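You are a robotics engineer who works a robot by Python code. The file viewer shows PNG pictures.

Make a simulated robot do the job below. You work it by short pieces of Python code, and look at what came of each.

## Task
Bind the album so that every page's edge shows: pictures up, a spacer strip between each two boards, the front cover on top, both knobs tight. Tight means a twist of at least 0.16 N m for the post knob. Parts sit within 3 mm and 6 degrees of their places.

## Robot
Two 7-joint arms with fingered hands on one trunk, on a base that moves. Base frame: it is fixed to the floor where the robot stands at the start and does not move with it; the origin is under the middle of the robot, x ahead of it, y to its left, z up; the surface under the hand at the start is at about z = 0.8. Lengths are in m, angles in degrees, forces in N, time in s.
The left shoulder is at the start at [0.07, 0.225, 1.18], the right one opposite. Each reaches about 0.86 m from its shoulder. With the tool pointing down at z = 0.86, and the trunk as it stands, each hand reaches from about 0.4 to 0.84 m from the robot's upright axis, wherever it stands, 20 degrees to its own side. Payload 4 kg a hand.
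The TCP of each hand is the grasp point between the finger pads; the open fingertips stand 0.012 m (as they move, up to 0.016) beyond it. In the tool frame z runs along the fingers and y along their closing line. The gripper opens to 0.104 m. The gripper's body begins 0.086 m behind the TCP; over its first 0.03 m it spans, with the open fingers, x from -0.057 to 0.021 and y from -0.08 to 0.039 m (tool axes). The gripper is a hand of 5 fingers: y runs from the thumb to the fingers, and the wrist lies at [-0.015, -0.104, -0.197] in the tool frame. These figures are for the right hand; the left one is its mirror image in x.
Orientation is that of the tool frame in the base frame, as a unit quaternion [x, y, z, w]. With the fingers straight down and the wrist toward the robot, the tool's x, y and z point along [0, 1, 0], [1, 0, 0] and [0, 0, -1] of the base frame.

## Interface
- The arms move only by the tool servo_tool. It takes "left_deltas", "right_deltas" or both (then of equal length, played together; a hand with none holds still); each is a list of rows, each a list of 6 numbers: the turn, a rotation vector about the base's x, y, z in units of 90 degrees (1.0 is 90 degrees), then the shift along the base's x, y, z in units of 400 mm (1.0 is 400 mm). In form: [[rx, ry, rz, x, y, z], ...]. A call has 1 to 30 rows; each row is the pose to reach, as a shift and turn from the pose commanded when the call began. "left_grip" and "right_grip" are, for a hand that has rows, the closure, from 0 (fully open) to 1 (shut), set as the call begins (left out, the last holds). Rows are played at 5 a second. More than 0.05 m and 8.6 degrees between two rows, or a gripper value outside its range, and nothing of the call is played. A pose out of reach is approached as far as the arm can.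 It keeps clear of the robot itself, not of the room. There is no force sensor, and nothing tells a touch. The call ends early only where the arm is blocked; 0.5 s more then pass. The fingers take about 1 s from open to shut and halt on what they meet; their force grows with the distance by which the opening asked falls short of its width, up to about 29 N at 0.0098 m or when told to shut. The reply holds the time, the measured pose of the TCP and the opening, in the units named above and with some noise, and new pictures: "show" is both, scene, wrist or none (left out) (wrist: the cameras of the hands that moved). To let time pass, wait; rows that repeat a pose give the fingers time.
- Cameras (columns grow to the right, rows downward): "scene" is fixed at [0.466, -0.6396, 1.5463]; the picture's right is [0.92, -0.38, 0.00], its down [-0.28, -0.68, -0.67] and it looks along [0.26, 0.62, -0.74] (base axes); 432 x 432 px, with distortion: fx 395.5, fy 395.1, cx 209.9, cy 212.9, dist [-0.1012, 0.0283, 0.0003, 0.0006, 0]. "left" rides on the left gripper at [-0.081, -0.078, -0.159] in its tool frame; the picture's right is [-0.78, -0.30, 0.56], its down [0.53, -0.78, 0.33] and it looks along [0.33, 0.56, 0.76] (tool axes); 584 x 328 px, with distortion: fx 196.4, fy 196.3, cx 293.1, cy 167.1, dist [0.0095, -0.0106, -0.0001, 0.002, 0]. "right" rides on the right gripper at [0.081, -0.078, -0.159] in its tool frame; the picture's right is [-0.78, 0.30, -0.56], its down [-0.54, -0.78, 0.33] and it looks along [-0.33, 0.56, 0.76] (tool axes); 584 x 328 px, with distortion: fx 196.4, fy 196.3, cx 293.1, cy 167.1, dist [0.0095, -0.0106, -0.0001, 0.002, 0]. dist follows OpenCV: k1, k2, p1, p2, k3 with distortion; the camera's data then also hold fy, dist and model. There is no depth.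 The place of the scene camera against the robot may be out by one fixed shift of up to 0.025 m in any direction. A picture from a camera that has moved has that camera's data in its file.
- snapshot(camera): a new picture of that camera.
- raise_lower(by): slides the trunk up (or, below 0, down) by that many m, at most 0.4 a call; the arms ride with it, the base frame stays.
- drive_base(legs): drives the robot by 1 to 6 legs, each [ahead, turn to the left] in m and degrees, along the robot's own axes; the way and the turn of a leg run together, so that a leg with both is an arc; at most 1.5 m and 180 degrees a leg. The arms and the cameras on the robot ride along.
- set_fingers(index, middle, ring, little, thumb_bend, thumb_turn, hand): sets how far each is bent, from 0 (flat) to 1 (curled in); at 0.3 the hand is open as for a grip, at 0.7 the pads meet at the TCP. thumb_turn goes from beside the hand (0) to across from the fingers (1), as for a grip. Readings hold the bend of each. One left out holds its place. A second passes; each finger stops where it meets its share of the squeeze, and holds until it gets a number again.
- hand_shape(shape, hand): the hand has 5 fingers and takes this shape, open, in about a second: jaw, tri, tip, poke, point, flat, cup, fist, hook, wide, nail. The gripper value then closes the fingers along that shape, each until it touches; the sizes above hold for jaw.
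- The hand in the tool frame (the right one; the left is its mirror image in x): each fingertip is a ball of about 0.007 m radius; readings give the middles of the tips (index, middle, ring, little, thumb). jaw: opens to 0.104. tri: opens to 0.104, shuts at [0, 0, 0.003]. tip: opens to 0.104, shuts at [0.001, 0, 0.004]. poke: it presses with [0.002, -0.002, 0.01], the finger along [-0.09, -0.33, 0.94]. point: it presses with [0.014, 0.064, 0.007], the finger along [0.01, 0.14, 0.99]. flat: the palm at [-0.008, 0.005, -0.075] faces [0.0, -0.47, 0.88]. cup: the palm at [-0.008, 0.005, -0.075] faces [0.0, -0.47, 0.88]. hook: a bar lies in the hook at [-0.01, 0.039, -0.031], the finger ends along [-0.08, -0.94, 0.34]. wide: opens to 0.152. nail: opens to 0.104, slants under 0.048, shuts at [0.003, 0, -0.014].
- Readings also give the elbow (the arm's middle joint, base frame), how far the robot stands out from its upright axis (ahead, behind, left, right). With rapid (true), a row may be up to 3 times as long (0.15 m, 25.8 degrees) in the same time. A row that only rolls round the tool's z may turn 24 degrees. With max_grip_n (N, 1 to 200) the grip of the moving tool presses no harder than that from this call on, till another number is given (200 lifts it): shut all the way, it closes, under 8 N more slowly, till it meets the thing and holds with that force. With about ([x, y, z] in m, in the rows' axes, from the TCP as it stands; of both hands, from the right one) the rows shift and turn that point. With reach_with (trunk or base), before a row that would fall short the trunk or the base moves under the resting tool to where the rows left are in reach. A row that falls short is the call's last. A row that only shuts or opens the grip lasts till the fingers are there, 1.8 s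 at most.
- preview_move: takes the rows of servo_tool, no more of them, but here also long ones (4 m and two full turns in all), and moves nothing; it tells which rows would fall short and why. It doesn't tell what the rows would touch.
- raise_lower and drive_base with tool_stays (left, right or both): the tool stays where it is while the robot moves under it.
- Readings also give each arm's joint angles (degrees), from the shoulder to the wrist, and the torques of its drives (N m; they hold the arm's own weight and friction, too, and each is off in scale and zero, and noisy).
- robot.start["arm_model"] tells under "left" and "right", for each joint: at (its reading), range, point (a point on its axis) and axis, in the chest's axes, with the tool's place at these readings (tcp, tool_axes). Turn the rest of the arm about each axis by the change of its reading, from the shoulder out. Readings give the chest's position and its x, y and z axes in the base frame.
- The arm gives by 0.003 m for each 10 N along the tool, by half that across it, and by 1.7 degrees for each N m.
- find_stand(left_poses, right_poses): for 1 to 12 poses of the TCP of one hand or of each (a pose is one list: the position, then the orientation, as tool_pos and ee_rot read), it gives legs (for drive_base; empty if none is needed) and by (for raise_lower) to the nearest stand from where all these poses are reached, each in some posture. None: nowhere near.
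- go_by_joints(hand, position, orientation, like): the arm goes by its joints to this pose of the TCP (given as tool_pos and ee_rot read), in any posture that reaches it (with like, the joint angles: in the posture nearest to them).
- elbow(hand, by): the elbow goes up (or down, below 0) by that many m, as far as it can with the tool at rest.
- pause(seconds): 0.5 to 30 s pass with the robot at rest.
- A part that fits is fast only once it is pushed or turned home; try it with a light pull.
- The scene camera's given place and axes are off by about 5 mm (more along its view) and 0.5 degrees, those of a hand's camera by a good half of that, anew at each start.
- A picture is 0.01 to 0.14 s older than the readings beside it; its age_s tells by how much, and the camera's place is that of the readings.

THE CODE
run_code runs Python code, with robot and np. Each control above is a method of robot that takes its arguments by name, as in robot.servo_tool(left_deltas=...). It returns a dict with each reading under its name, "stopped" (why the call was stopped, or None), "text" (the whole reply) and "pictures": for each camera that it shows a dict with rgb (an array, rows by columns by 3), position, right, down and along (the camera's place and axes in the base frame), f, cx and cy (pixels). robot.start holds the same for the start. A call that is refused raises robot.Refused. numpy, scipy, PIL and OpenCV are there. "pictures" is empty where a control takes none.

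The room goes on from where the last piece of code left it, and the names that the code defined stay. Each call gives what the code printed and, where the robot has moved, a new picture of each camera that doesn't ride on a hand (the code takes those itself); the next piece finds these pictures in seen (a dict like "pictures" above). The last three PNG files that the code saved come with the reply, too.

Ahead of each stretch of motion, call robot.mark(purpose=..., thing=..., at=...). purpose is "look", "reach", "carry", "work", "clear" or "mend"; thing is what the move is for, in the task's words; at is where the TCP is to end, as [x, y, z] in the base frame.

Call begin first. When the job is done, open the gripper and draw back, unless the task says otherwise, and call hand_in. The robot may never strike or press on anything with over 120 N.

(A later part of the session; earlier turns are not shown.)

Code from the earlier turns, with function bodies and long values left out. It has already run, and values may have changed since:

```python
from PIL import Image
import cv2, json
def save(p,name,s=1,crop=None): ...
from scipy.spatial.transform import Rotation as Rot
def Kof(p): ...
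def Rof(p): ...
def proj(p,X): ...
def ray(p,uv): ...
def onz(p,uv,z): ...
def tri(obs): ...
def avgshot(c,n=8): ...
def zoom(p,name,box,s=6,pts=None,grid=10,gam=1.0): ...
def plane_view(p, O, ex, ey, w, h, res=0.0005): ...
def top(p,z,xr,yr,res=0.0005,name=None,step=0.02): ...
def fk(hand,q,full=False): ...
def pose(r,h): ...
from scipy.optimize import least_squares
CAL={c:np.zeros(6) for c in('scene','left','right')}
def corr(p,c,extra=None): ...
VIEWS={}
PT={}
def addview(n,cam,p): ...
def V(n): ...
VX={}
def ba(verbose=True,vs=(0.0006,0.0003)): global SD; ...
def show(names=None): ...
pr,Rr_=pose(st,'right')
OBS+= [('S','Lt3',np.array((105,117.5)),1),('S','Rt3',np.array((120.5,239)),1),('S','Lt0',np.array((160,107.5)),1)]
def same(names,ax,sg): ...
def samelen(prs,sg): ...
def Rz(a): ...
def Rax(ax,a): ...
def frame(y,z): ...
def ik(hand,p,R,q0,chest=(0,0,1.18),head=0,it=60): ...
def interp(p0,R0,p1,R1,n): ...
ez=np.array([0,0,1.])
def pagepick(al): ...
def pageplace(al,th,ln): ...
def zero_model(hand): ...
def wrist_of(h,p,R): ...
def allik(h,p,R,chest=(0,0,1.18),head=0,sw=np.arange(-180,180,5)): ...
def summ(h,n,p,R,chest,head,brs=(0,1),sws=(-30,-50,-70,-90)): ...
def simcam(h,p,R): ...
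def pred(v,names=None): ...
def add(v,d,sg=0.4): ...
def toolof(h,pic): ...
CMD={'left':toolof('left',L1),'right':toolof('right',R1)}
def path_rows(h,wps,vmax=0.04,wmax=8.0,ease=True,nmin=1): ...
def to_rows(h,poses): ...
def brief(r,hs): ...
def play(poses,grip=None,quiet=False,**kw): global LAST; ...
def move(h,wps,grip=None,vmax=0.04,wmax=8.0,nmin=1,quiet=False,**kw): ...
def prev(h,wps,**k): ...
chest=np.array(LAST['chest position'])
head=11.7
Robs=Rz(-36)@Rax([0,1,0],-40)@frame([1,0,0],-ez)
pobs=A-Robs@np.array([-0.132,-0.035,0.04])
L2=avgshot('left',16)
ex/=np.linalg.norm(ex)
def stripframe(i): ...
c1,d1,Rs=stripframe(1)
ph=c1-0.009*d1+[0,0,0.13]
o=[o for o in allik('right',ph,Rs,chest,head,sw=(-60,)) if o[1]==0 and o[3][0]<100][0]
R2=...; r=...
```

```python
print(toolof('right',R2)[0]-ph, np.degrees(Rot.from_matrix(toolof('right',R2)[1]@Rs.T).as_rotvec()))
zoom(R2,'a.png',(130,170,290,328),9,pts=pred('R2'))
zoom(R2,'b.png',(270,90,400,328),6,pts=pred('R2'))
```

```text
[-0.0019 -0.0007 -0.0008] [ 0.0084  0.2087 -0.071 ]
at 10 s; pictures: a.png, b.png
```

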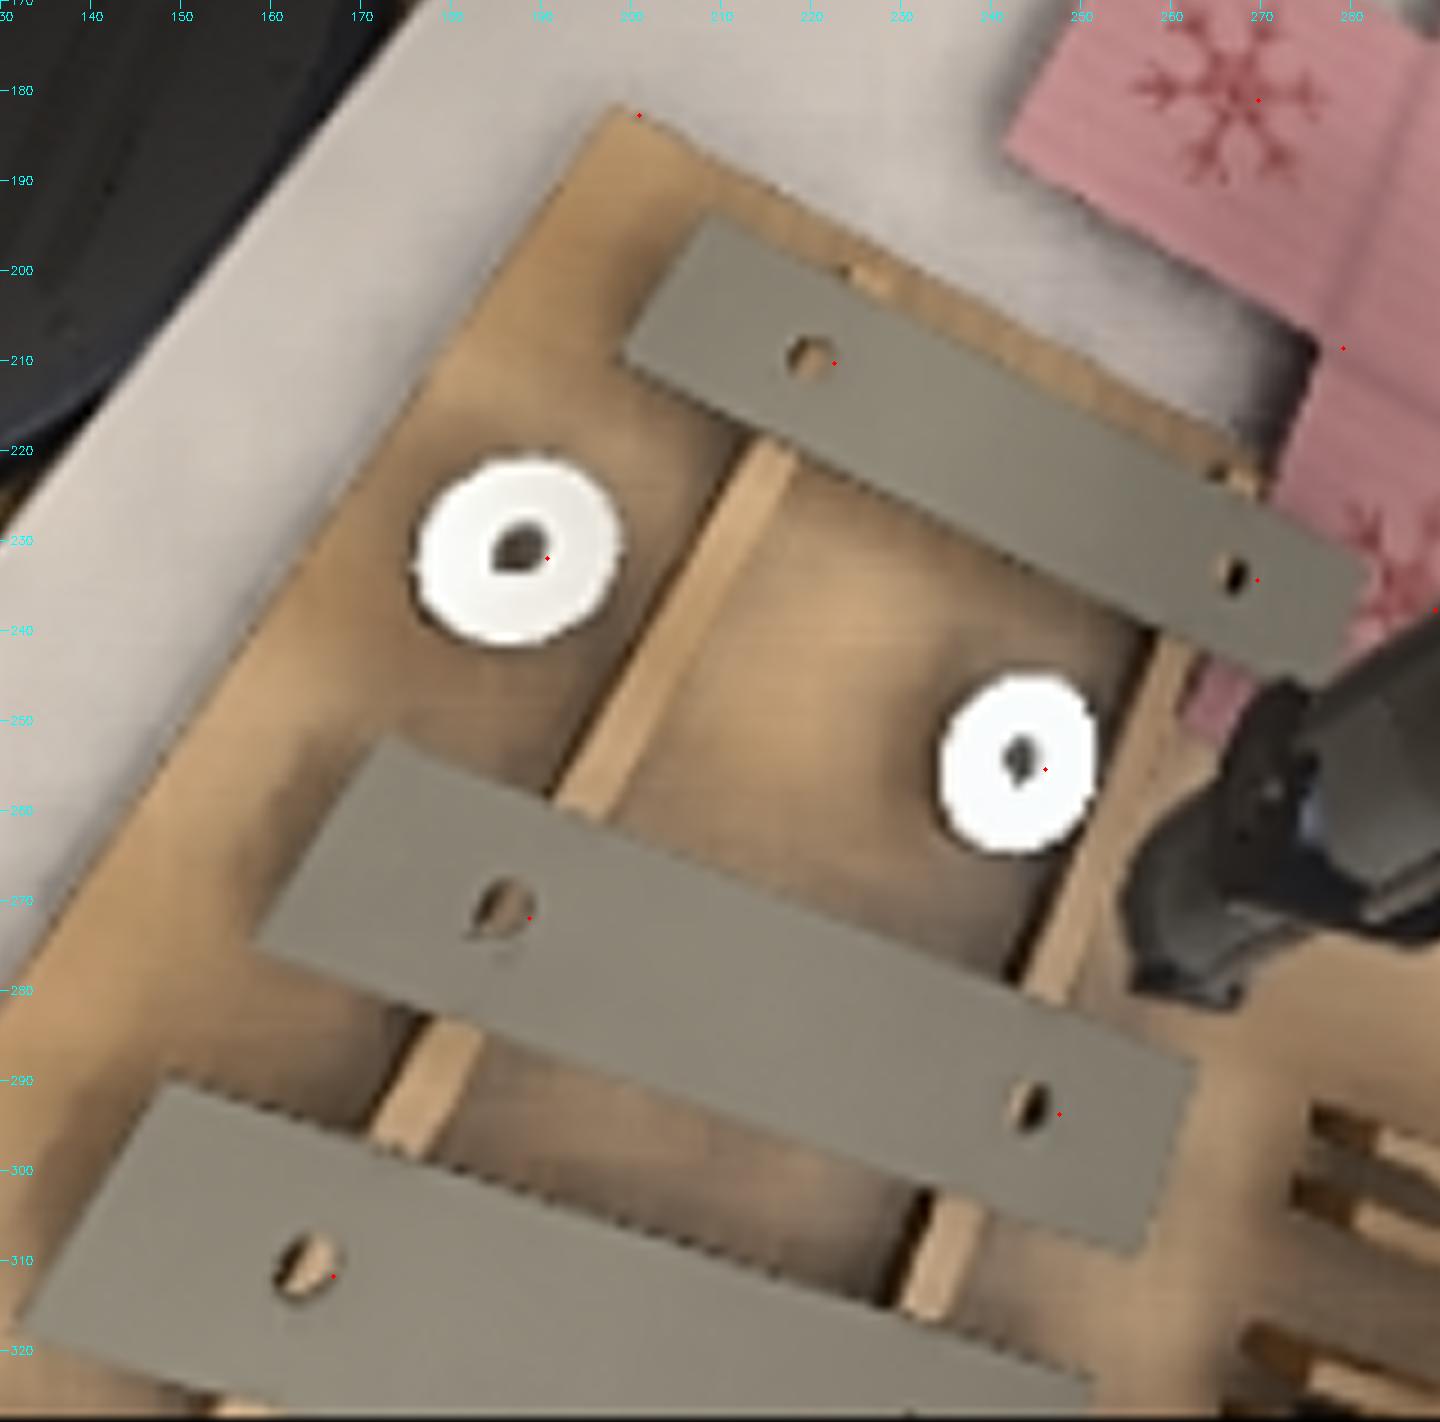

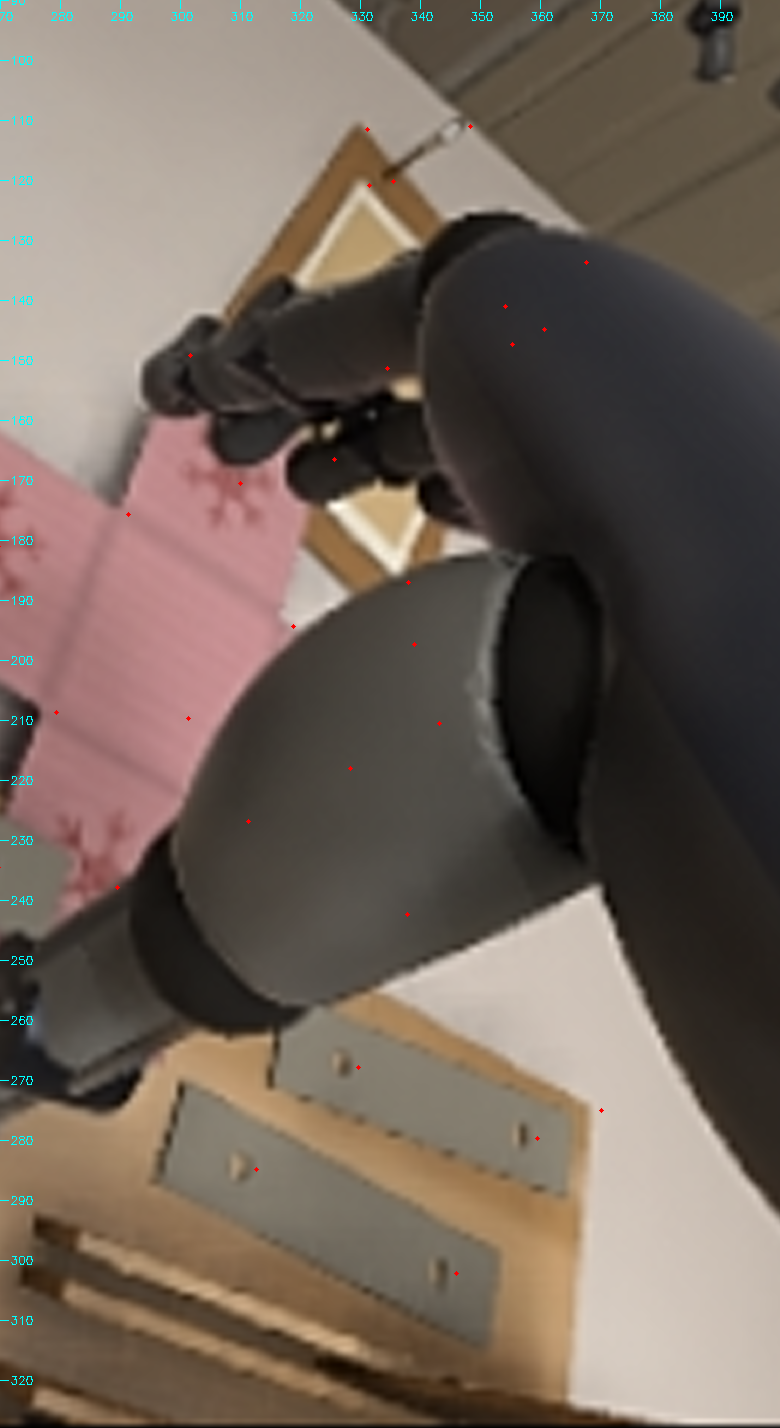

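```python
add('R2',dict(s1n=(220.1,209.7),s1f=(266.9,233.6),s2n=(185.9,270.9),s2f=(244.4,292.9),s3n=(164.2,310.9),knobA=(187.7,230.9),knobB=(243.3,254.6),tNL=(198.2,181.2),pk1=(267.2,179.8),pi2=(276.5,207.8),
 bcNL=(329.8,110.2),phNL=(330.2,120),pNb=(334,119.3),pNt=(347,110.4),f1n=(327,267.2),f1f=(356.8,279),f2n=(309.8,284.2),f2f=(343.2,301.8),tFL=(368.3,274)))
ba(True,vs=(0.0012,0.0008));show(['pFt','pNt','pFb','pNb','bcFL','bcFR','bcNL','phFL','s1n','s1f','s7n','s7f','knobA','knobB','f1n','pcA','puTN']);print(VX)
print(np.linalg.norm(PT['pFt']-PT['pNt']))
for i in range(3): print((PT['Rt%d'%i]-pr)@Rr_)
```

```text
cost 144.08881205861417 n 362
scene [ 0.31 -0.05  0.04] [13.6 -4.9  8.2] sd [0.12 0.16 0.15] [2.6 2.  2.1]
left [ 0.32 -0.01  0.26] [-3.3  4.2  4.3] sd [0.14 0.11 0.09] [1.  1.  1.2]
right [ 0.19 -0.41  0.11] [0.7 2.3 6.7] sd [0.12 0.1  0.09] [0.9 0.9 1.1]
pFt [0.7681 0.233  0.849 ] [1.  0.9 1.1]
pNt [0.6905 0.2529 0.8491] [1.  0.9 1.1]
pFb [0.7682 0.2331 0.8038] [1.  0.9 1.2]
pNb [0.6905 0.2529 0.8034] [1.  0.9 1.2]
bcFL [0.7959 0.2395 0.8032] [1.1 1.  1.2]
bcFR [0.7454 0.0412 0.8032] [0.8 0.7 1.2]
bcNL [0.6697 0.2712 0.8034] [1.2 1.2 1.3]
phFL [0.7737 0.2121 0.8061] [1.  0.9 1.2]
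s1n [ 0.5225 -0.0979  0.8219] [0.7 0.6 1.3]
s1f [ 0.6026 -0.1009  0.8219] [0.7 0.6 1.3]
s7n [ 0.5095 -0.3781  0.8219] [1.  1.  1.3]
s7f [ 0.5897 -0.3808  0.822 ] [1.  1.  1.3]
knobA [ 0.4991 -0.1379  0.8227] [0.8 0.6 1.4]
knobB [ 0.5786 -0.1397  0.8227] [0.7 0.5 1.3]
f1n [ 0.7405 -0.1077  0.8117] [0.8 0.6 1.3]
pcA [0.7532 0.0107 0.8135] [0.8 0.7 1.2]
puTN [ 0.6491 -0.3216  0.939 ] [1.7 1.4 1.3]
{'L0': array([ 0.0008, -0.0002,  0.0005,  0.0003,  0.0005, -0.0001]), 'R0': array([-0.0002,  0.0006,  0.0002, -0.0005,  0.0002, -0.0006]), 'L1': array([-0.0002,  0.0003, -0.0001, -0.0004, -0.0002,  0.0002]), 'R1': array([-0.0002,  0.0001, -0.0002, -0.0005, -0.    ,  0.0007]), 'L2': array([-0.0003, -0.0001, -0.0002, -0.0001, -0.0001,  0.    ]), 'R2': array([ 0.0006, -0.0011,  0.0001,  0.0013,  0.    ,  0.0001])}
0.08009544167117395
[0.0054 0.0578 0.0028]
[-0.0124  0.0586  0.0036]
[-0.0284  0.059   0.0002]
at 10 s; pictures: none, as the robot has not moved
```

```python
A=(PT['pFt']+PT['pNt'])/2; ex=PT['pFt']-PT['pNt'];ex[2]=0;ex/=np.linalg.norm(ex);eu=np.cross(ez,ex)
c1,d1,Rs=stripframe(1)
g=c1-0.009*d1
r=move('right',[(g+[0,0,0.03],Rs)],grip=0.645,nmin=5)
print(r['right_fingertips'],r['right_bend'])
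R3=avgshot('right',12);addview('R3','right',R3);print(toolof('right',R3)[0]-CMD['right'][0])
p,R=CMD['right'];tips=p+np.array(r['right_fingertips'])@R.T
zoom(R3,'a.png',(130,110,420,328),5,pts=np.vstack([pred('R3',['s1n','s1f','knobA','knobB','s2n','pk1','tNL','pi2']),proj(V('R3'),tips)]),gam=.8)
```

```text
t 11.8 stopped=None
 right p=[ 0.5534 -0.0972  0.8503] dp=[-0.2  1.9 -1.6] dR=[ 0.    0.23 -0.27] w=0.0334 q=[13.9, 56.7, -26.5, 124.6, 78.4, -69.5, -34.4] elbow=[0.3748, -0.4436, 1.0005]
[[0.0066, 0.0206, 0.0029], [-0.011, 0.0243, 0.0032], [-0.0273, 0.0263, -0.0001], [-0.0415, 0.0281, -0.0121], [0.0007, -0.0178, 0.0003]] [0.61, 0.58, 0.56, 0.56, 0.59, 1.0]
[ 0.      0.0008 -0.0012]
at 12 s; pictures: scene, a.png
```

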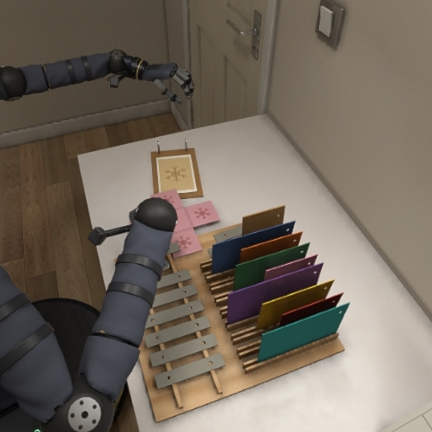

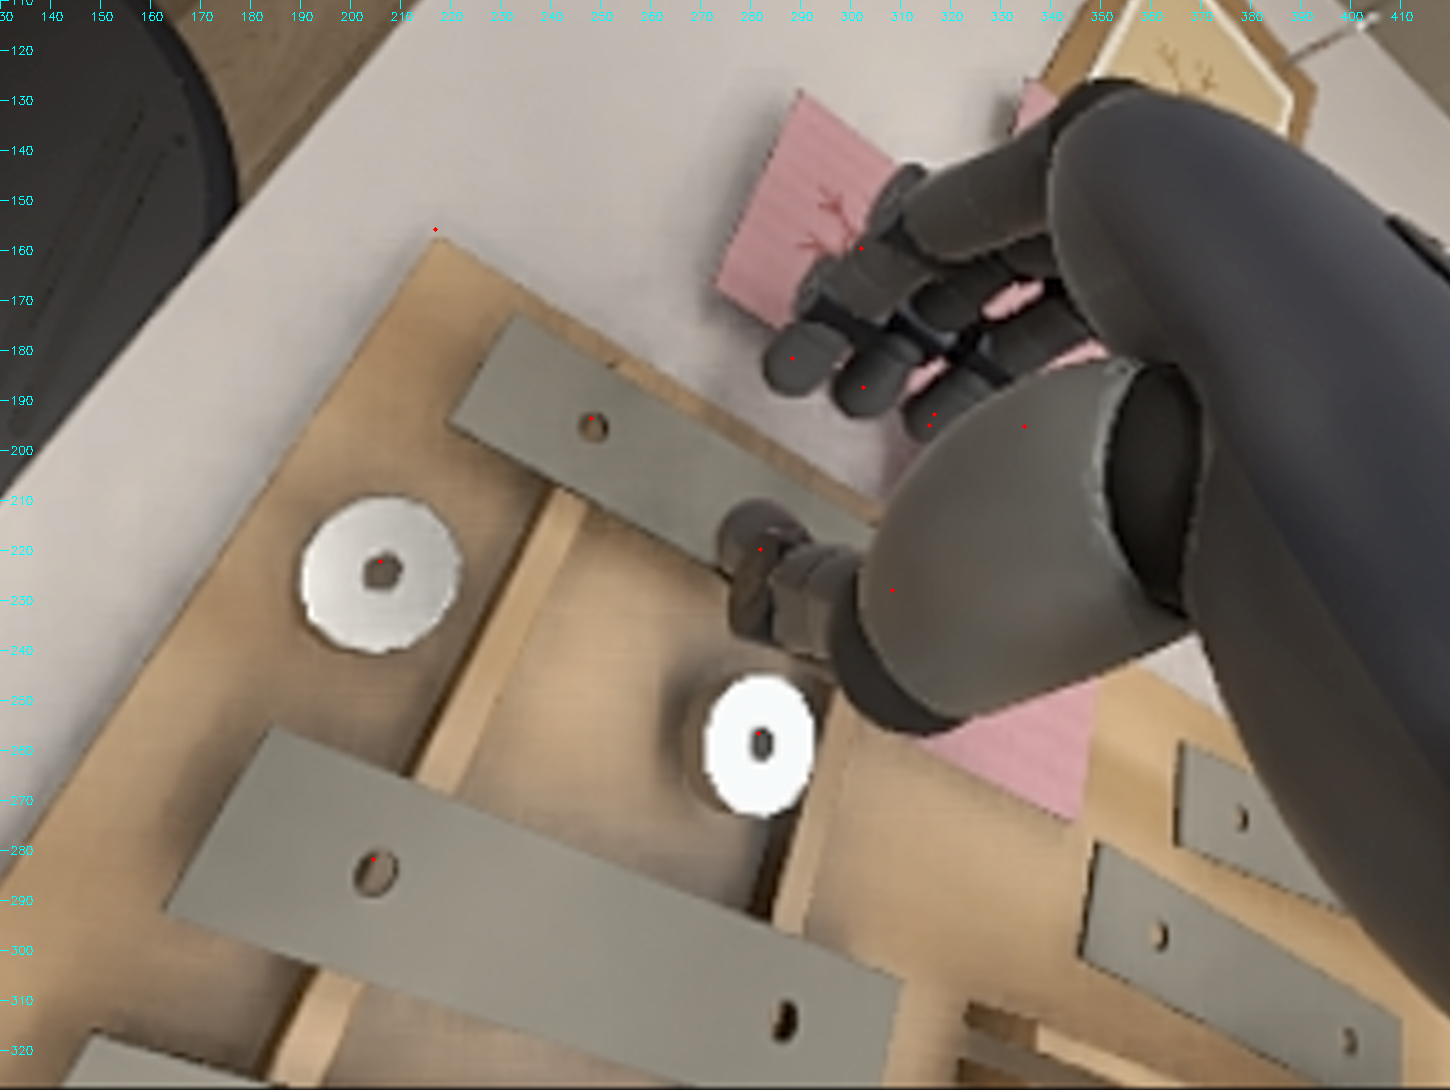

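```python
add('R3',dict(s1n=(248.7,195.4),knobA=(206.5,224.3),knobB=(282.4,258.8),s2n=(205.1,284.5),s2f=(286.9,314),tNL=(217,157),f1n=(378.4,273.7),f2n=(361.8,297.1),f2f=(399.8,318.1),pNb=(388,122.4)))
ba(True,vs=(0.0012,0.0008));show(['pFt','pNt','s1n','s1f','s7n','s7f','knobA','knobB','f1n']);print(VX['R2'],VX['R3'])
def toolfit(v):
    cam,p=VIEWS[v]; q=V(v)   # tool pose that goes with the adjusted view
    c0=corr(simcam(cam,np.zeros(3),np.eye(3)),CAL[cam]); R=Rof(q).T@Rof(c0); return q['position']-R@c0['position'],R
print(toolfit('R3')[0]-CMD['right'][0],np.degrees(Rot.from_matrix(toolfit('R3')[1]@CMD['right'][1].T).as_rotvec()))
c1,d1,Rs=stripframe(1)
g=c1-0.009*d1
off=toolfit('R3')[0]-CMD['right'][0]
tgt=g+[0,-0.0015,-0.001+0.0015]-off
print(tgt)
r=move('right',[(tgt+[0,0,0.02],Rs)],grip=0.55,nmin=2)
print(r['right_fingertips'],r['right_bend'])
```

```text
cost 594.7148587154383 n 382
scene [ 0.3  -0.04  0.05] [14.1 -4.8  8.8] sd [0.12 0.16 0.15] [2.6 1.9 2. ]
left [ 0.34 -0.03  0.25] [-3.1  3.9  4.9] sd [0.14 0.11 0.09] [1.  1.  1.1]
right [ 0.18 -0.35  0.15] [0.7 1.8 7.4] sd [0.12 0.1  0.09] [0.8 0.8 1. ]
  big R3 pNb [-21.6  -24.11]
pFt [0.7683 0.2327 0.849 ] [1.  0.9 1.1]
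pNt [0.6909 0.2525 0.8491] [0.9 0.9 1.1]
s1n [ 0.523  -0.0979  0.8217] [0.7 0.6 1.2]
s1f [ 0.603  -0.1008  0.8217] [0.7 0.5 1.2]
s7n [ 0.5101 -0.378   0.8217] [0.9 1.  1.2]
s7f [ 0.5901 -0.3807  0.8217] [0.9 1.  1.2]
knobA [ 0.4996 -0.1378  0.8226] [0.7 0.6 1.3]
knobB [ 0.579  -0.1396  0.8226] [0.7 0.5 1.2]
f1n [ 0.7409 -0.1075  0.8116] [0.8 0.6 1.2]
[ 0.0011 -0.0016 -0.0003  0.0016  0.0006 -0.0002] [-0.0012  0.0009  0.0015 -0.0003 -0.0008  0.0003]
[-0.0007  0.0017 -0.0013] [ 0.0133  0.1791 -0.0247]
[ 0.5547 -0.1023  0.8235]
t 12.7 stopped=None
 right p=[ 0.5532 -0.1011  0.843 ] dp=[-1.5  1.2 -0.5] dR=[ 0.    0.23 -0.28] w=0.0455 q=[12.6, 57.2, -26.3, 123.8, 78.5, -68.3, -35.9] elbow=[0.3672, -0.4469, 1.004]
[[0.0062, 0.0304, 0.0035], [-0.0108, 0.0305, 0.0043], [-0.0272, 0.031, 0.0004], [-0.0424, 0.0326, -0.0114], [-0.0009, -0.0307, 0.0021]] [0.52, 0.52, 0.52, 0.52, 0.54, 1.0]
at 13 s; pictures: scene
```

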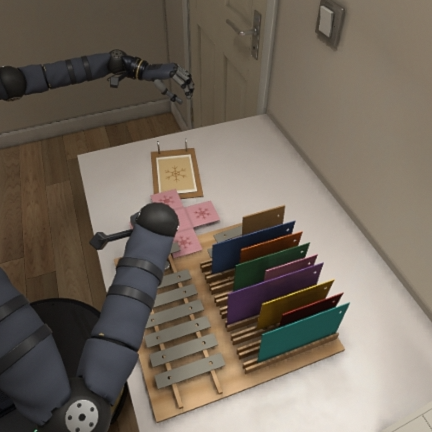

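```python
OBS[:]=[o for o in OBS if not(o[0]=='R3' and o[1]=='pNb')]
add('R3',dict(pFb=(388,122.4)));ba(True,vs=(0.0012,0.0008))
tgt=np.array([0.5547,-0.101,0.824])
r=move('right',[(tgt,Rs)],nmin=3)
r=play({'right':[CMD['right']]},{'right':1.0},max_grip_n=8)
print(r['right_fingertips'],r['right_bend'])
R4=avgshot('right',8);addview('R4','right',R4)
zoom(R4,'a.png',(170,110,420,328),6,gam=.8)
```

```text
cost 156.09032984920415 n 382
scene [ 0.29 -0.02  0.01] [14.3 -4.6  9.1] sd [0.12 0.16 0.15] [2.6 1.9 1.9]
left [ 0.34 -0.02  0.24] [-3.1  3.8  4.9] sd [0.13 0.11 0.09] [1.  1.  1.1]
right [ 0.24 -0.3   0.11] [1.  1.6 7.8] sd [0.12 0.09 0.09] [0.8 0.8 1. ]
t 13.7 stopped=None
 right p=[ 0.553  -0.1009  0.8222] dp=[-1.7  0.1 -1.8] dR=[ 0.    0.23 -0.28] w=0.0455 q=[11.3, 56.1, -27.6, 122.0, 76.9, -66.6, -37.7] elbow=[0.3664, -0.4411, 0.9928]
t 15.4 stopped=None
 right p=[ 0.5542 -0.1013  0.8232] dp=[-0.5 -0.3 -0.8] dR=[ 0.    0.23 -0.28] w=0.0227 q=[11.3, 56.2, -27.5, 122.1, 76.9, -66.7, -37.7] elbow=[0.3664, -0.4411, 0.9928]
[[0.0062, 0.0186, 0.0034], [-0.0114, 0.019, 0.0039], [-0.029, 0.0148, -0.0004], [-0.0434, 0.0153, -0.0127], [0.0017, -0.0173, 0.0032]] [0.6, 0.61, 0.64, 0.65, 0.62, 1.0]
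at 16 s; pictures: scene, a.png
```

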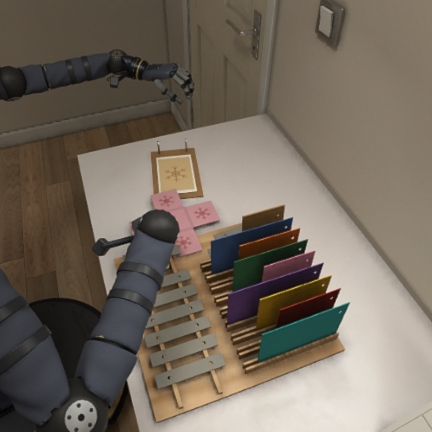

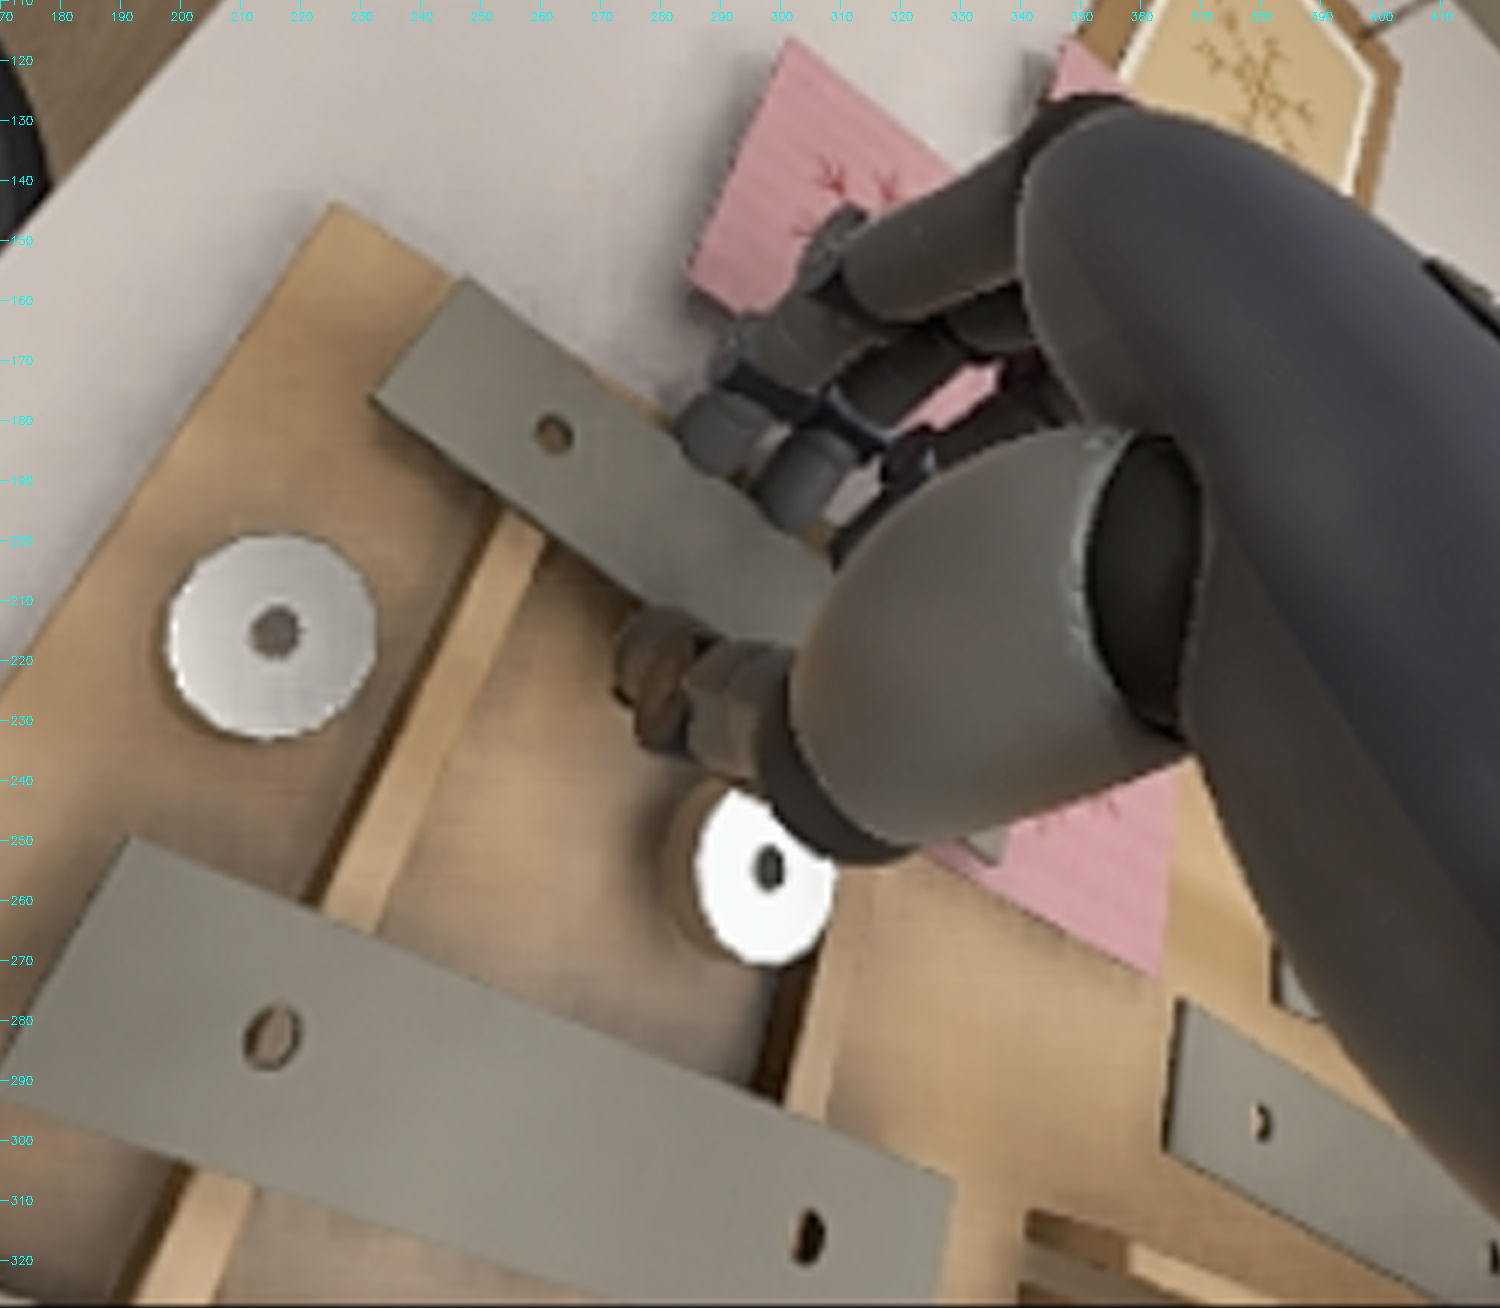

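```python
from scipy.ndimage import map_coordinates
HR=0.00325
def rect_edges(x0,x1,y0,y1,z=0,step=0.003,tag=0,trim=0.002):
    Pn=[];N=[]
    for a,b,n in(((x0,y0),(x1,y0),(0,-1)),((x1,y0),(x1,y1),(1,0)),((x1,y1),(x0,y1),(0,1)),((x0,y1),(x0,y0),(-1,0))):
        a=np.array(a);b=np.array(b);Ln=np.linalg.norm(b-a)
        for t in np.linspace(trim/Ln,1-trim/Ln,max(2,int(Ln/step))): Pn.append(np.r_[a+(b-a)*t,z]);N.append(np.r_[n,0])
    return np.array(Pn),np.array(N,float),np.full(len(Pn),tag)
def hole_edges(cx,cy=0,r=None,n=16,tag=1):
    r=r or HR; a=np.arange(n)*2*np.pi/n; d=np.c_[np.cos(a),np.sin(a),0*a]
    return np.array([cx,cy,0])+r*d,-d,np.full(n,tag)
def cat(*ms): return tuple(np.concatenate([m[i] for m in ms]) for i in range(3))
def strip_model(hl=0.064,hw=0.0125): return cat(rect_edges(-hl,hl,-hw,hw,step=0.002),hole_edges(-0.04),hole_edges(0.04))
def samp(img,uv):
    return np.stack([map_coordinates(img[...,k],[uv[...,1],uv[...,0]],order=1,mode='nearest') for k in range(3)],-1)
def find_edges(cam,Pw,Nw,rng,okcol,mask=None,mincon=14):
    img=cam['rgb'].astype(float); uv=proj(cam,Pw)
    return uv
def search(cam,Pw,Nw,Tw,rng,okcol,tags,mask=None,mincon=12):
    img=cam['rgb'].astype(np.float32); uv=proj(cam,Pw)
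    t=proj(cam,Pw+Tw*1e-4)-uv; t/=np.linalg.norm(t,axis=1)[:,None]; n=np.c_[t[:,1],-t[:,0]]
    dn=proj(cam,Pw+Nw*1e-4)-uv; n*=np.sign((n*dn).sum(1))[:,None]
    s=np.arange(-rng-1.75,rng+1.76,0.25)
    G=uv[:,None,:]+s[None,:,None]*n[:,None,:]
    prof=(samp(img,G)*2+samp(img,G+0.6*t[:,None,:])+samp(img,G-0.6*t[:,None,:]))/4
    H,W=img.shape[:2]; out=np.full(len(uv),np.nan)
    infront=((Pw-cam['position'])@Rof(cam)[2])>0.02
    for i in range(len(uv)):
        if not infront[i] or not(3<uv[i,0]<W-4 and 3<uv[i,1]<H-4): continue
        if mask is not None and mask[int(round(uv[i,1])),int(round(uv[i,0]))]: continue
        p=prof[i]; g=np.r_[0,0,np.linalg.norm(p[4:]-p[:-4],axis=1),0,0]
        best=None
        for k in range(7,len(s)-7):
            if g[k]>=g[k-1] and g[k]>g[k+1] and g[k]>mincon*0.6 and okcol(p[k-7],tags[i]) and np.linalg.norm(p[k-7]-p[k-5])<0.6*g[k]+3:
                if max(np.linalg.norm(p[k+j]-p[k-6]) for j in(2,4,6))<mincon: continue
                w=np.clip(g[k-3:k+4]-0.6*g[k],0,None); sk=(w*s[k-3:k+4]).sum()/w.sum()
                sc=abs(sk)
                if best is None or sc<best[0]: best=(sc,sk)
        if best: out[i]=best[1]
    return uv+np.nan_to_num(out)[:,None]*n,n,np.isfinite(out)
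def is_strip(c,tag=0):
    m=c.mean(); return 60<m<190 and -0.02<(c[0]-c[1])/m<0.13 and 0.045<(c[1]-c[2])/m<0.2
def fit_part(cams,model,p,R,okcol,rngs=(6,4,2.5,1.5,1.5),prior=(0.004,4.),masks=None,verbose=True):
    Pm,Nm,tags=model; Tm=np.cross([0,0,1.],Nm); p0,R0=np.array(p,float),R; x=np.zeros(6)
    def T(x): return p0+x[:3],Rot.from_rotvec(x[3:]).as_matrix()@R0
    for rng in rngs:
        p,R=T(x); data=[]
        for j,cam in enumerate(cams):
            e,n,ok=search(cam,p+Pm@R.T,Nm@R.T,Tm@R.T,rng,okcol,tags,None if masks is None else masks[j]); data.append((cam,e[ok],n[ok],ok))
        def f(x):
            p,R=T(x); r=[((proj(cam,p+Pm[ok]@R.T)-e)*n).sum(1)/0.5 for cam,e,n,ok in data if ok.any()]
            return np.concatenate(r+[x[:3]/prior[0],x[3:]/np.radians(prior[1])])
        sol=least_squares(f,x,x_scale=0.001,loss='cauchy',f_scale=max(1.0,rng/2)); x=sol.x
    p,R=T(x); sd=np.sqrt(np.diag(np.linalg.pinv(sol.jac.T@sol.jac)))
    if verbose: print('fit n',[int(d[3].sum()) for d in data],'med res px %.2f'%(np.median(np.abs(sol.fun[:-6]))*0.5),'sd mm',(sd[:3]*1000).round(2),'deg',np.degrees(sd[3:]).round(2))
    return p,R,data
def overlay(cam,model,p,R,box,s,data=None,extra=None,gam=0.8):
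    o=zoom(cam,None,box,s,gam=gam,grid=20)
    uv=proj(cam,p+model[0]@R.T)
    for u,v in uv:
        if abs(u)<2e3 and abs(v)<2e3: cv2.circle(o,(int(round((u-box[0])*s)),int(round((v-box[1])*s))),1,(255,0,0),-1)
    if data is not None:
        for u,v in data[1]: cv2.circle(o,(int(round((u-box[0])*s)),int(round((v-box[1])*s))),1,(0,255,0),-1)
    if extra is not None:
        for u,v in proj(cam,extra):
            if abs(u)<2e3 and abs(v)<2e3: cv2.drawMarker(o,(int(round((u-box[0])*s)),int(round((v-box[1])*s))),(0,200,255),0,9,1)
    return o
add('R4',dict(knobA=(215.8,215.3),knobB=(298.2,254.5),s2n=(215.4,282.8),s2f=(304.5,316),tNL=(225.8,143.4),f2n=(380,296.8),pFb=(396.6,116)))
ba(False,vs=(0.0012,0.0008));print(toolfit('R4')[0]-CMD['right'][0])
c1,d1,_=stripframe(1); Rp=np.c_[d1,np.cross(ez,d1),ez]
SM=strip_model()
pp,RR,dat=fit_part([V('R4')],SM,c1,Rp,is_strip,rngs=(8,6,4,2.5,1.5,1.5))
print(pp-c1,np.degrees(Rot.from_matrix(RR@Rp.T).as_rotvec()))
a=overlay(V('R4'),SM,pp,RR,(160,130,360,328),5,dat[0])
c2,d2,_=stripframe(2); Rp2=np.c_[d2,np.cross(ez,d2),ez]
p2,R2_,dat2=fit_part([V('R2'),V('R3'),V('R4')],SM,c2,Rp2,is_strip)
print(p2-c2,np.degrees(Rot.from_matrix(R2_@Rp2.T).as_rotvec()))
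b=overlay(V('R3'),SM,p2,R2_,(150,230,330,328),8,dat2[1])
Image.fromarray(a).save('a.png');Image.fromarray(b).save('b.png')
```

```text
[-0.0012 -0.0001 -0.    ]
fit n [95] med res px 0.20 sd mm [0.55 0.88 1.74] deg [1.36 1.89 0.98]
[-0.0016 -0.0034  0.0031] [-0.999   3.4823 -5.2456]
fit n [184, 153, 148] med res px 0.24 sd mm [0.11 0.03 0.3 ] deg [1.8  0.23 0.05]
[-0.0008 -0.      0.0022] [ 1.3066  0.68   -0.1887]
at 16 s; pictures: a.png, b.png
```

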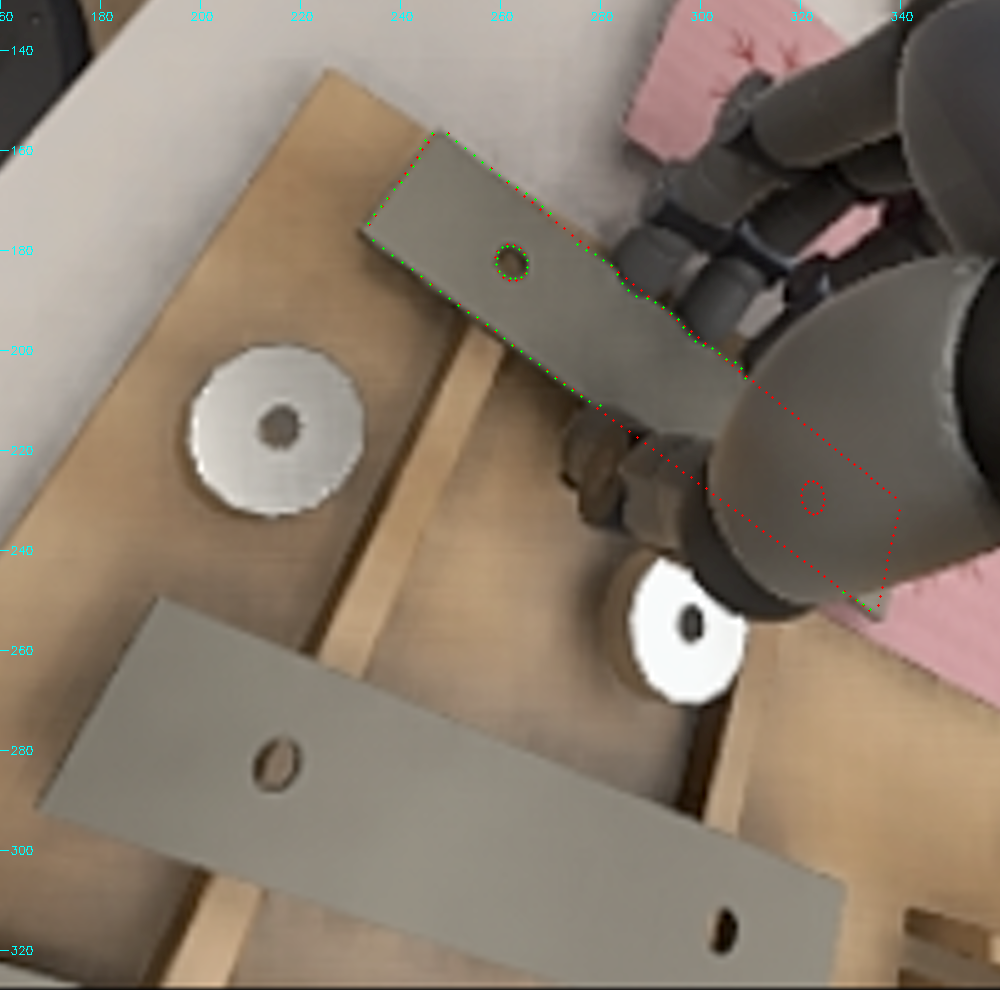

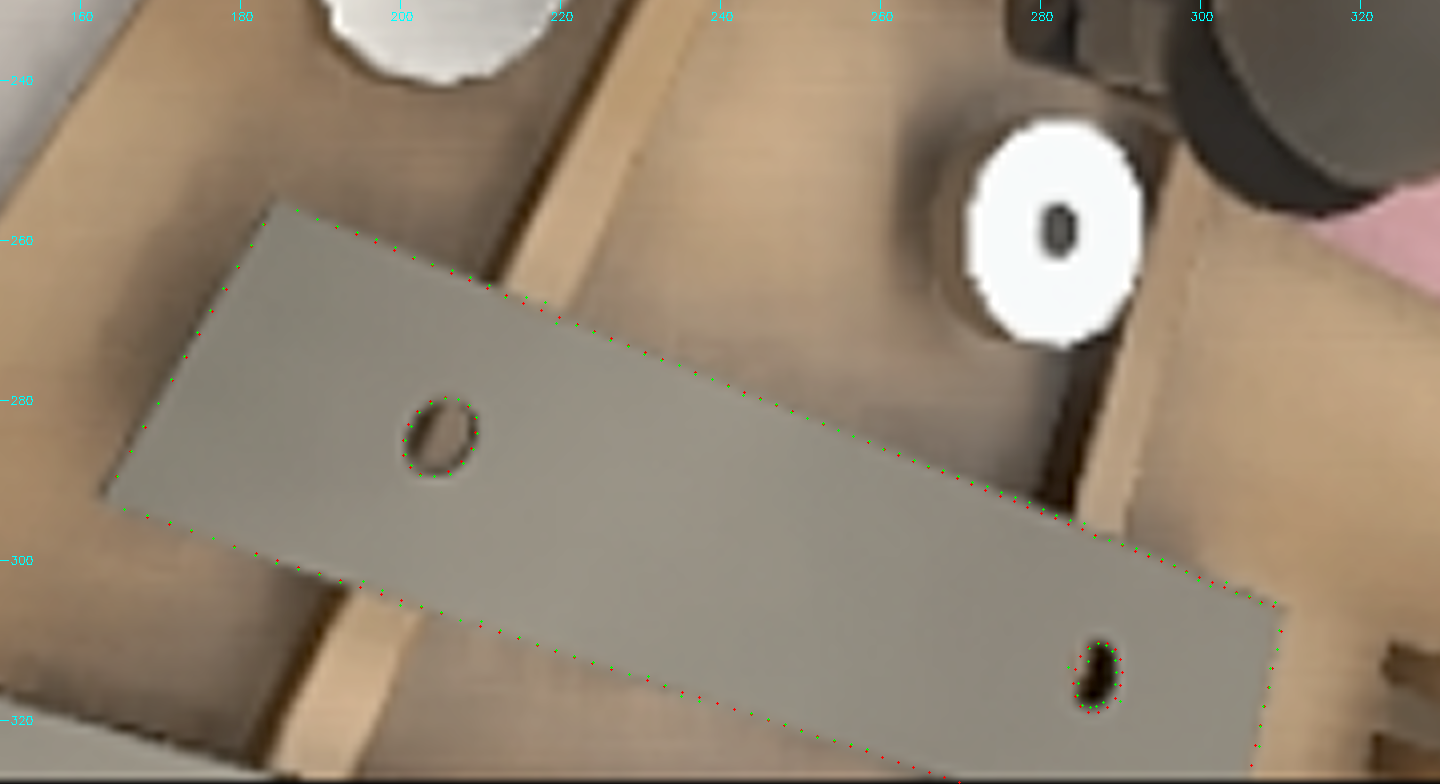

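```python
def dims(cams,data,p,R,model):
    Pm,Nm,tags=model; res={}
    for cam,e,n,ok in data:
        Q=np.array([ (cam['position']+d*(((p-cam['position'])@R[:,2])/(d@R[:,2]))-p)@R for d in ray(cam,e)])
        dd=((Q-Pm[ok])*Nm[ok]).sum(1)
        for P_,N_,t_,d_ in zip(Pm[ok],Nm[ok],tags[ok],dd):
            key=(int(t_),tuple(np.round(N_[:2]).astype(int).tolist())) if t_!=1 else (1,int(np.sign(P_[0])))
            res.setdefault(key,[]).append(d_)
    print({k:(round(float(np.median(v))*1000,2),len(v)) for k,v in res.items()})
for v in('R2','R3','R4'):
    _,_,d=fit_part([V(v)],SM,c2,Rp2,is_strip,rngs=(2.5,),prior=(1e-5,1e-3),verbose=False); dims(None,d,c2,Rp2,SM)
_,_,d=fit_part([V('R3')],SM,c1,Rp,is_strip,rngs=(2.5,),prior=(1e-5,1e-3),verbose=False); dims(None,d,c1,Rp,SM)
robot.mark(purpose='carry',thing='first spacer strip',at=(A+[0,0,-0.035]).tolist())
p,R=CMD['right']
r=move('right',[(p+[0,0,0.03],R)],vmax=0.012)
print(r['right_fingertips'])
R5=avgshot('right',8);addview('R5','right',R5)
pp5,RR5,dat=fit_part([V('R5')],SM,pp+[0,0,0.03],RR,is_strip)
print(pp5-pp,np.degrees(Rot.from_matrix(RR5@Rp.T).as_rotvec()))
Image.fromarray(overlay(V('R5'),SM,pp5,RR5,(190,130,370,290),6,dat[0])).save('a.png')
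```

```text
{(0, (0, -1)): (0.13, 64), (0, (1, 0)): (0.71, 12), (0, (0, 1)): (-0.11, 64), (0, (-1, 0)): (0.37, 12), (1, -1): (-0.18, 16), (1, 1): (0.36, 16)}
{(0, (0, -1)): (0.17, 38), (0, (1, 0)): (0.47, 7), (0, (0, 1)): (0.06, 64), (0, (-1, 0)): (0.52, 12), (1, -1): (-0.01, 16), (1, 1): (0.38, 16)}
{(0, (0, -1)): (0.2, 34), (0, (1, 0)): (0.76, 6), (0, (0, 1)): (0.05, 64), (0, (-1, 0)): (0.59, 12), (1, -1): (-0.07, 16), (1, 1): (0.46, 16)}
{(0, (0, -1)): (0.33, 31), (0, (0, 1)): (-0.14, 48), (0, (-1, 0)): (0.38, 12), (1, -1): (0.04, 16)}
t 17.6 stopped=None
 right p=[ 0.5553 -0.1009  0.8549] dp=[0.6 0.1 0.9] dR=[ 0.    0.23 -0.28] w=0.0214 q=[13.6, 56.8, -25.0, 124.5, 79.3, -70.4, -34.9] elbow=[0.3743, -0.4461, 1.0001]
[[0.0062, 0.0186, 0.0034], [-0.011, 0.0184, 0.0044], [-0.0272, 0.0142, -0.0002], [-0.0434, 0.0153, -0.0127], [0.0005, -0.0185, 0.0035]]
fit n [91] med res px 0.17 sd mm [0.38 0.91 1.69] deg [1.12 1.43 0.89]
[ 0.0001 -0.0021  0.0336] [-3.8323  5.0491 -5.0732]
at 18 s; pictures: scene, a.png
```

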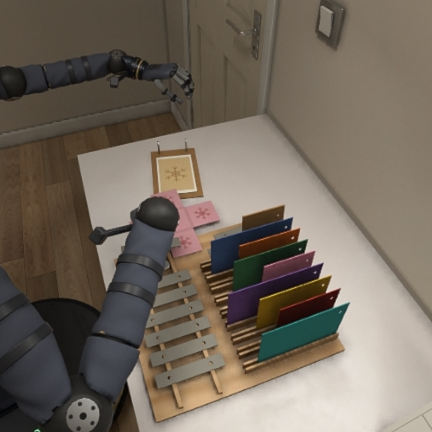

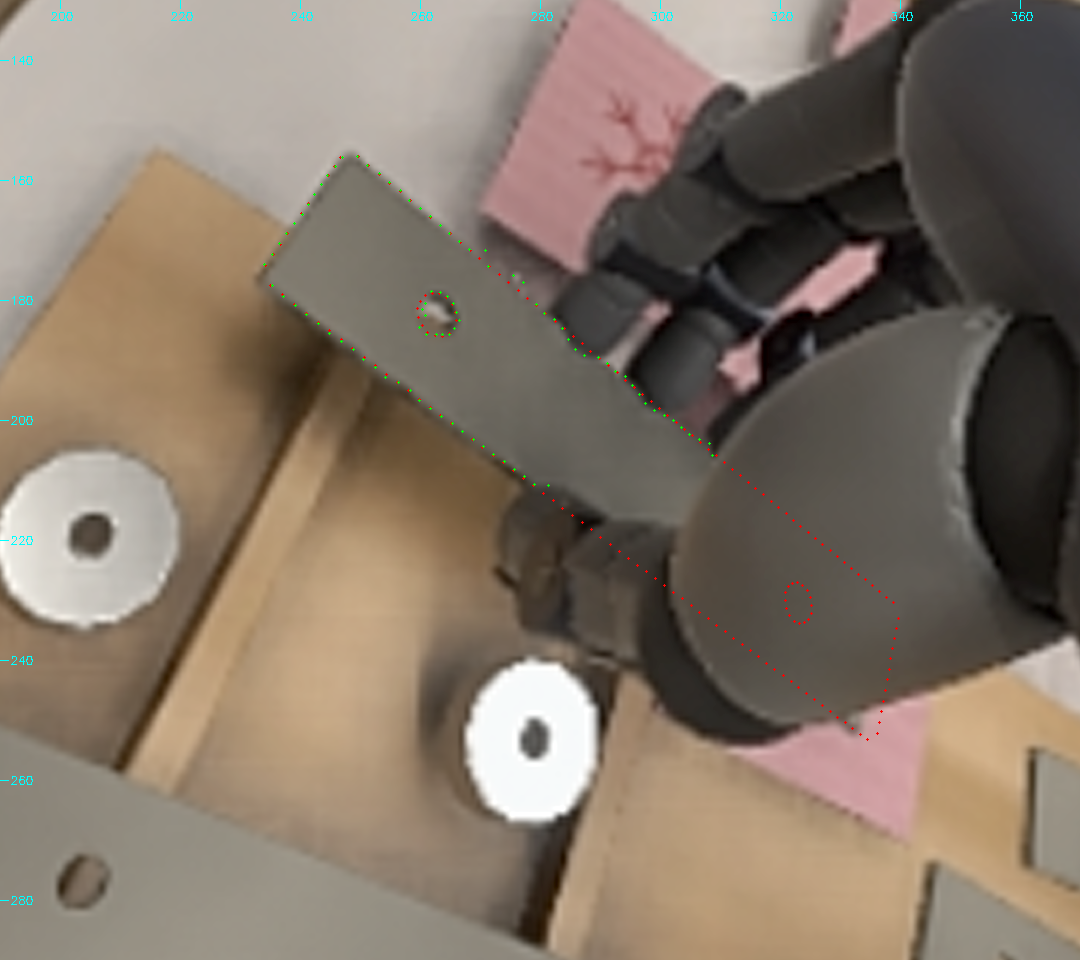

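```python
SM=strip_model(0.0646,0.0126)
pp4,RR4,dat=fit_part([V('R4')],SM,pp,Rz(-6)@Rp,is_strip,rngs=(4,2.5,1.5,1.5),prior=(0.004,4))
print(pp4-c1,np.degrees(Rot.from_matrix(RR4@Rp.T).as_rotvec()))
tp,tR=toolfit('R4')
IH=(tR.T@(c1+[-0.001,-0.0045,0.0]-tp),tR.T@Rz(-6)@Rp); print(IH)
A=(PT['pFt']+PT['pNt'])/2; ex=PT['pFt']-PT['pNt'];ex[2]=0;ex/=np.linalg.norm(ex);eu=np.cross(ez,ex);RA=np.c_[ex,eu,ez];print(A,ex)
def tool_for(pp,Rpart,IH):
    R=Rpart@IH[1].T; return pp-R@IH[0],R
ph,Rh=tool_for(A+[0,0,0.014],RA,IH)
p,R=CMD['right']
wps=[(p+[0.01,0.02,0.03],R),(ph+[-0.02,-0.05,0.025],Rh),(ph,Rh)]
prev('right',wps)
r=move('right',wps)
R6=avgshot('right',8);addview('R6','right',R6);L6=avgshot('left',8)
save(L6,'l.png',2.5);save(R6,'r.png',2.5)
```

```text
fit n [97] med res px 0.14 sd mm [0.41 0.56 1.12] deg [1.12 1.1  0.54]
[-0.0004 -0.0026  0.0012] [ 0.053   0.6874 -6.6768]
(array([-0.0085, -0.0024,  0.0025]), array([[-0.9948, -0.1019,  0.0018],
       [-0.1019,  0.9948,  0.0007],
       [-0.0019,  0.0005, -1.    ]]))
[0.7296 0.2429 0.8489] [ 0.9687 -0.2483  0.    ]
12 rows: every row is in reach
right fingertips at the last pose, as now bent (base frame): [[0.718, 0.266, 0.862], [0.735, 0.263, 0.862], [0.751, 0.256, 0.866], [0.766, 0.255, 0.877], [0.719, 0.229, 0.863]]
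t 20.6 stopped=None
 right p=[0.7226 0.2463 0.8648] dp=[ 1.  -0.2 -0.7] dR=[0.08 0.12 0.04] w=0.0211 q=[59.4, -2.2, -52.1, 56.4, 59.6, -66.8, -28.4] elbow=[0.5385, -0.1049, 1.0223]
at 21 s; pictures: scene, l.png, r.png
```

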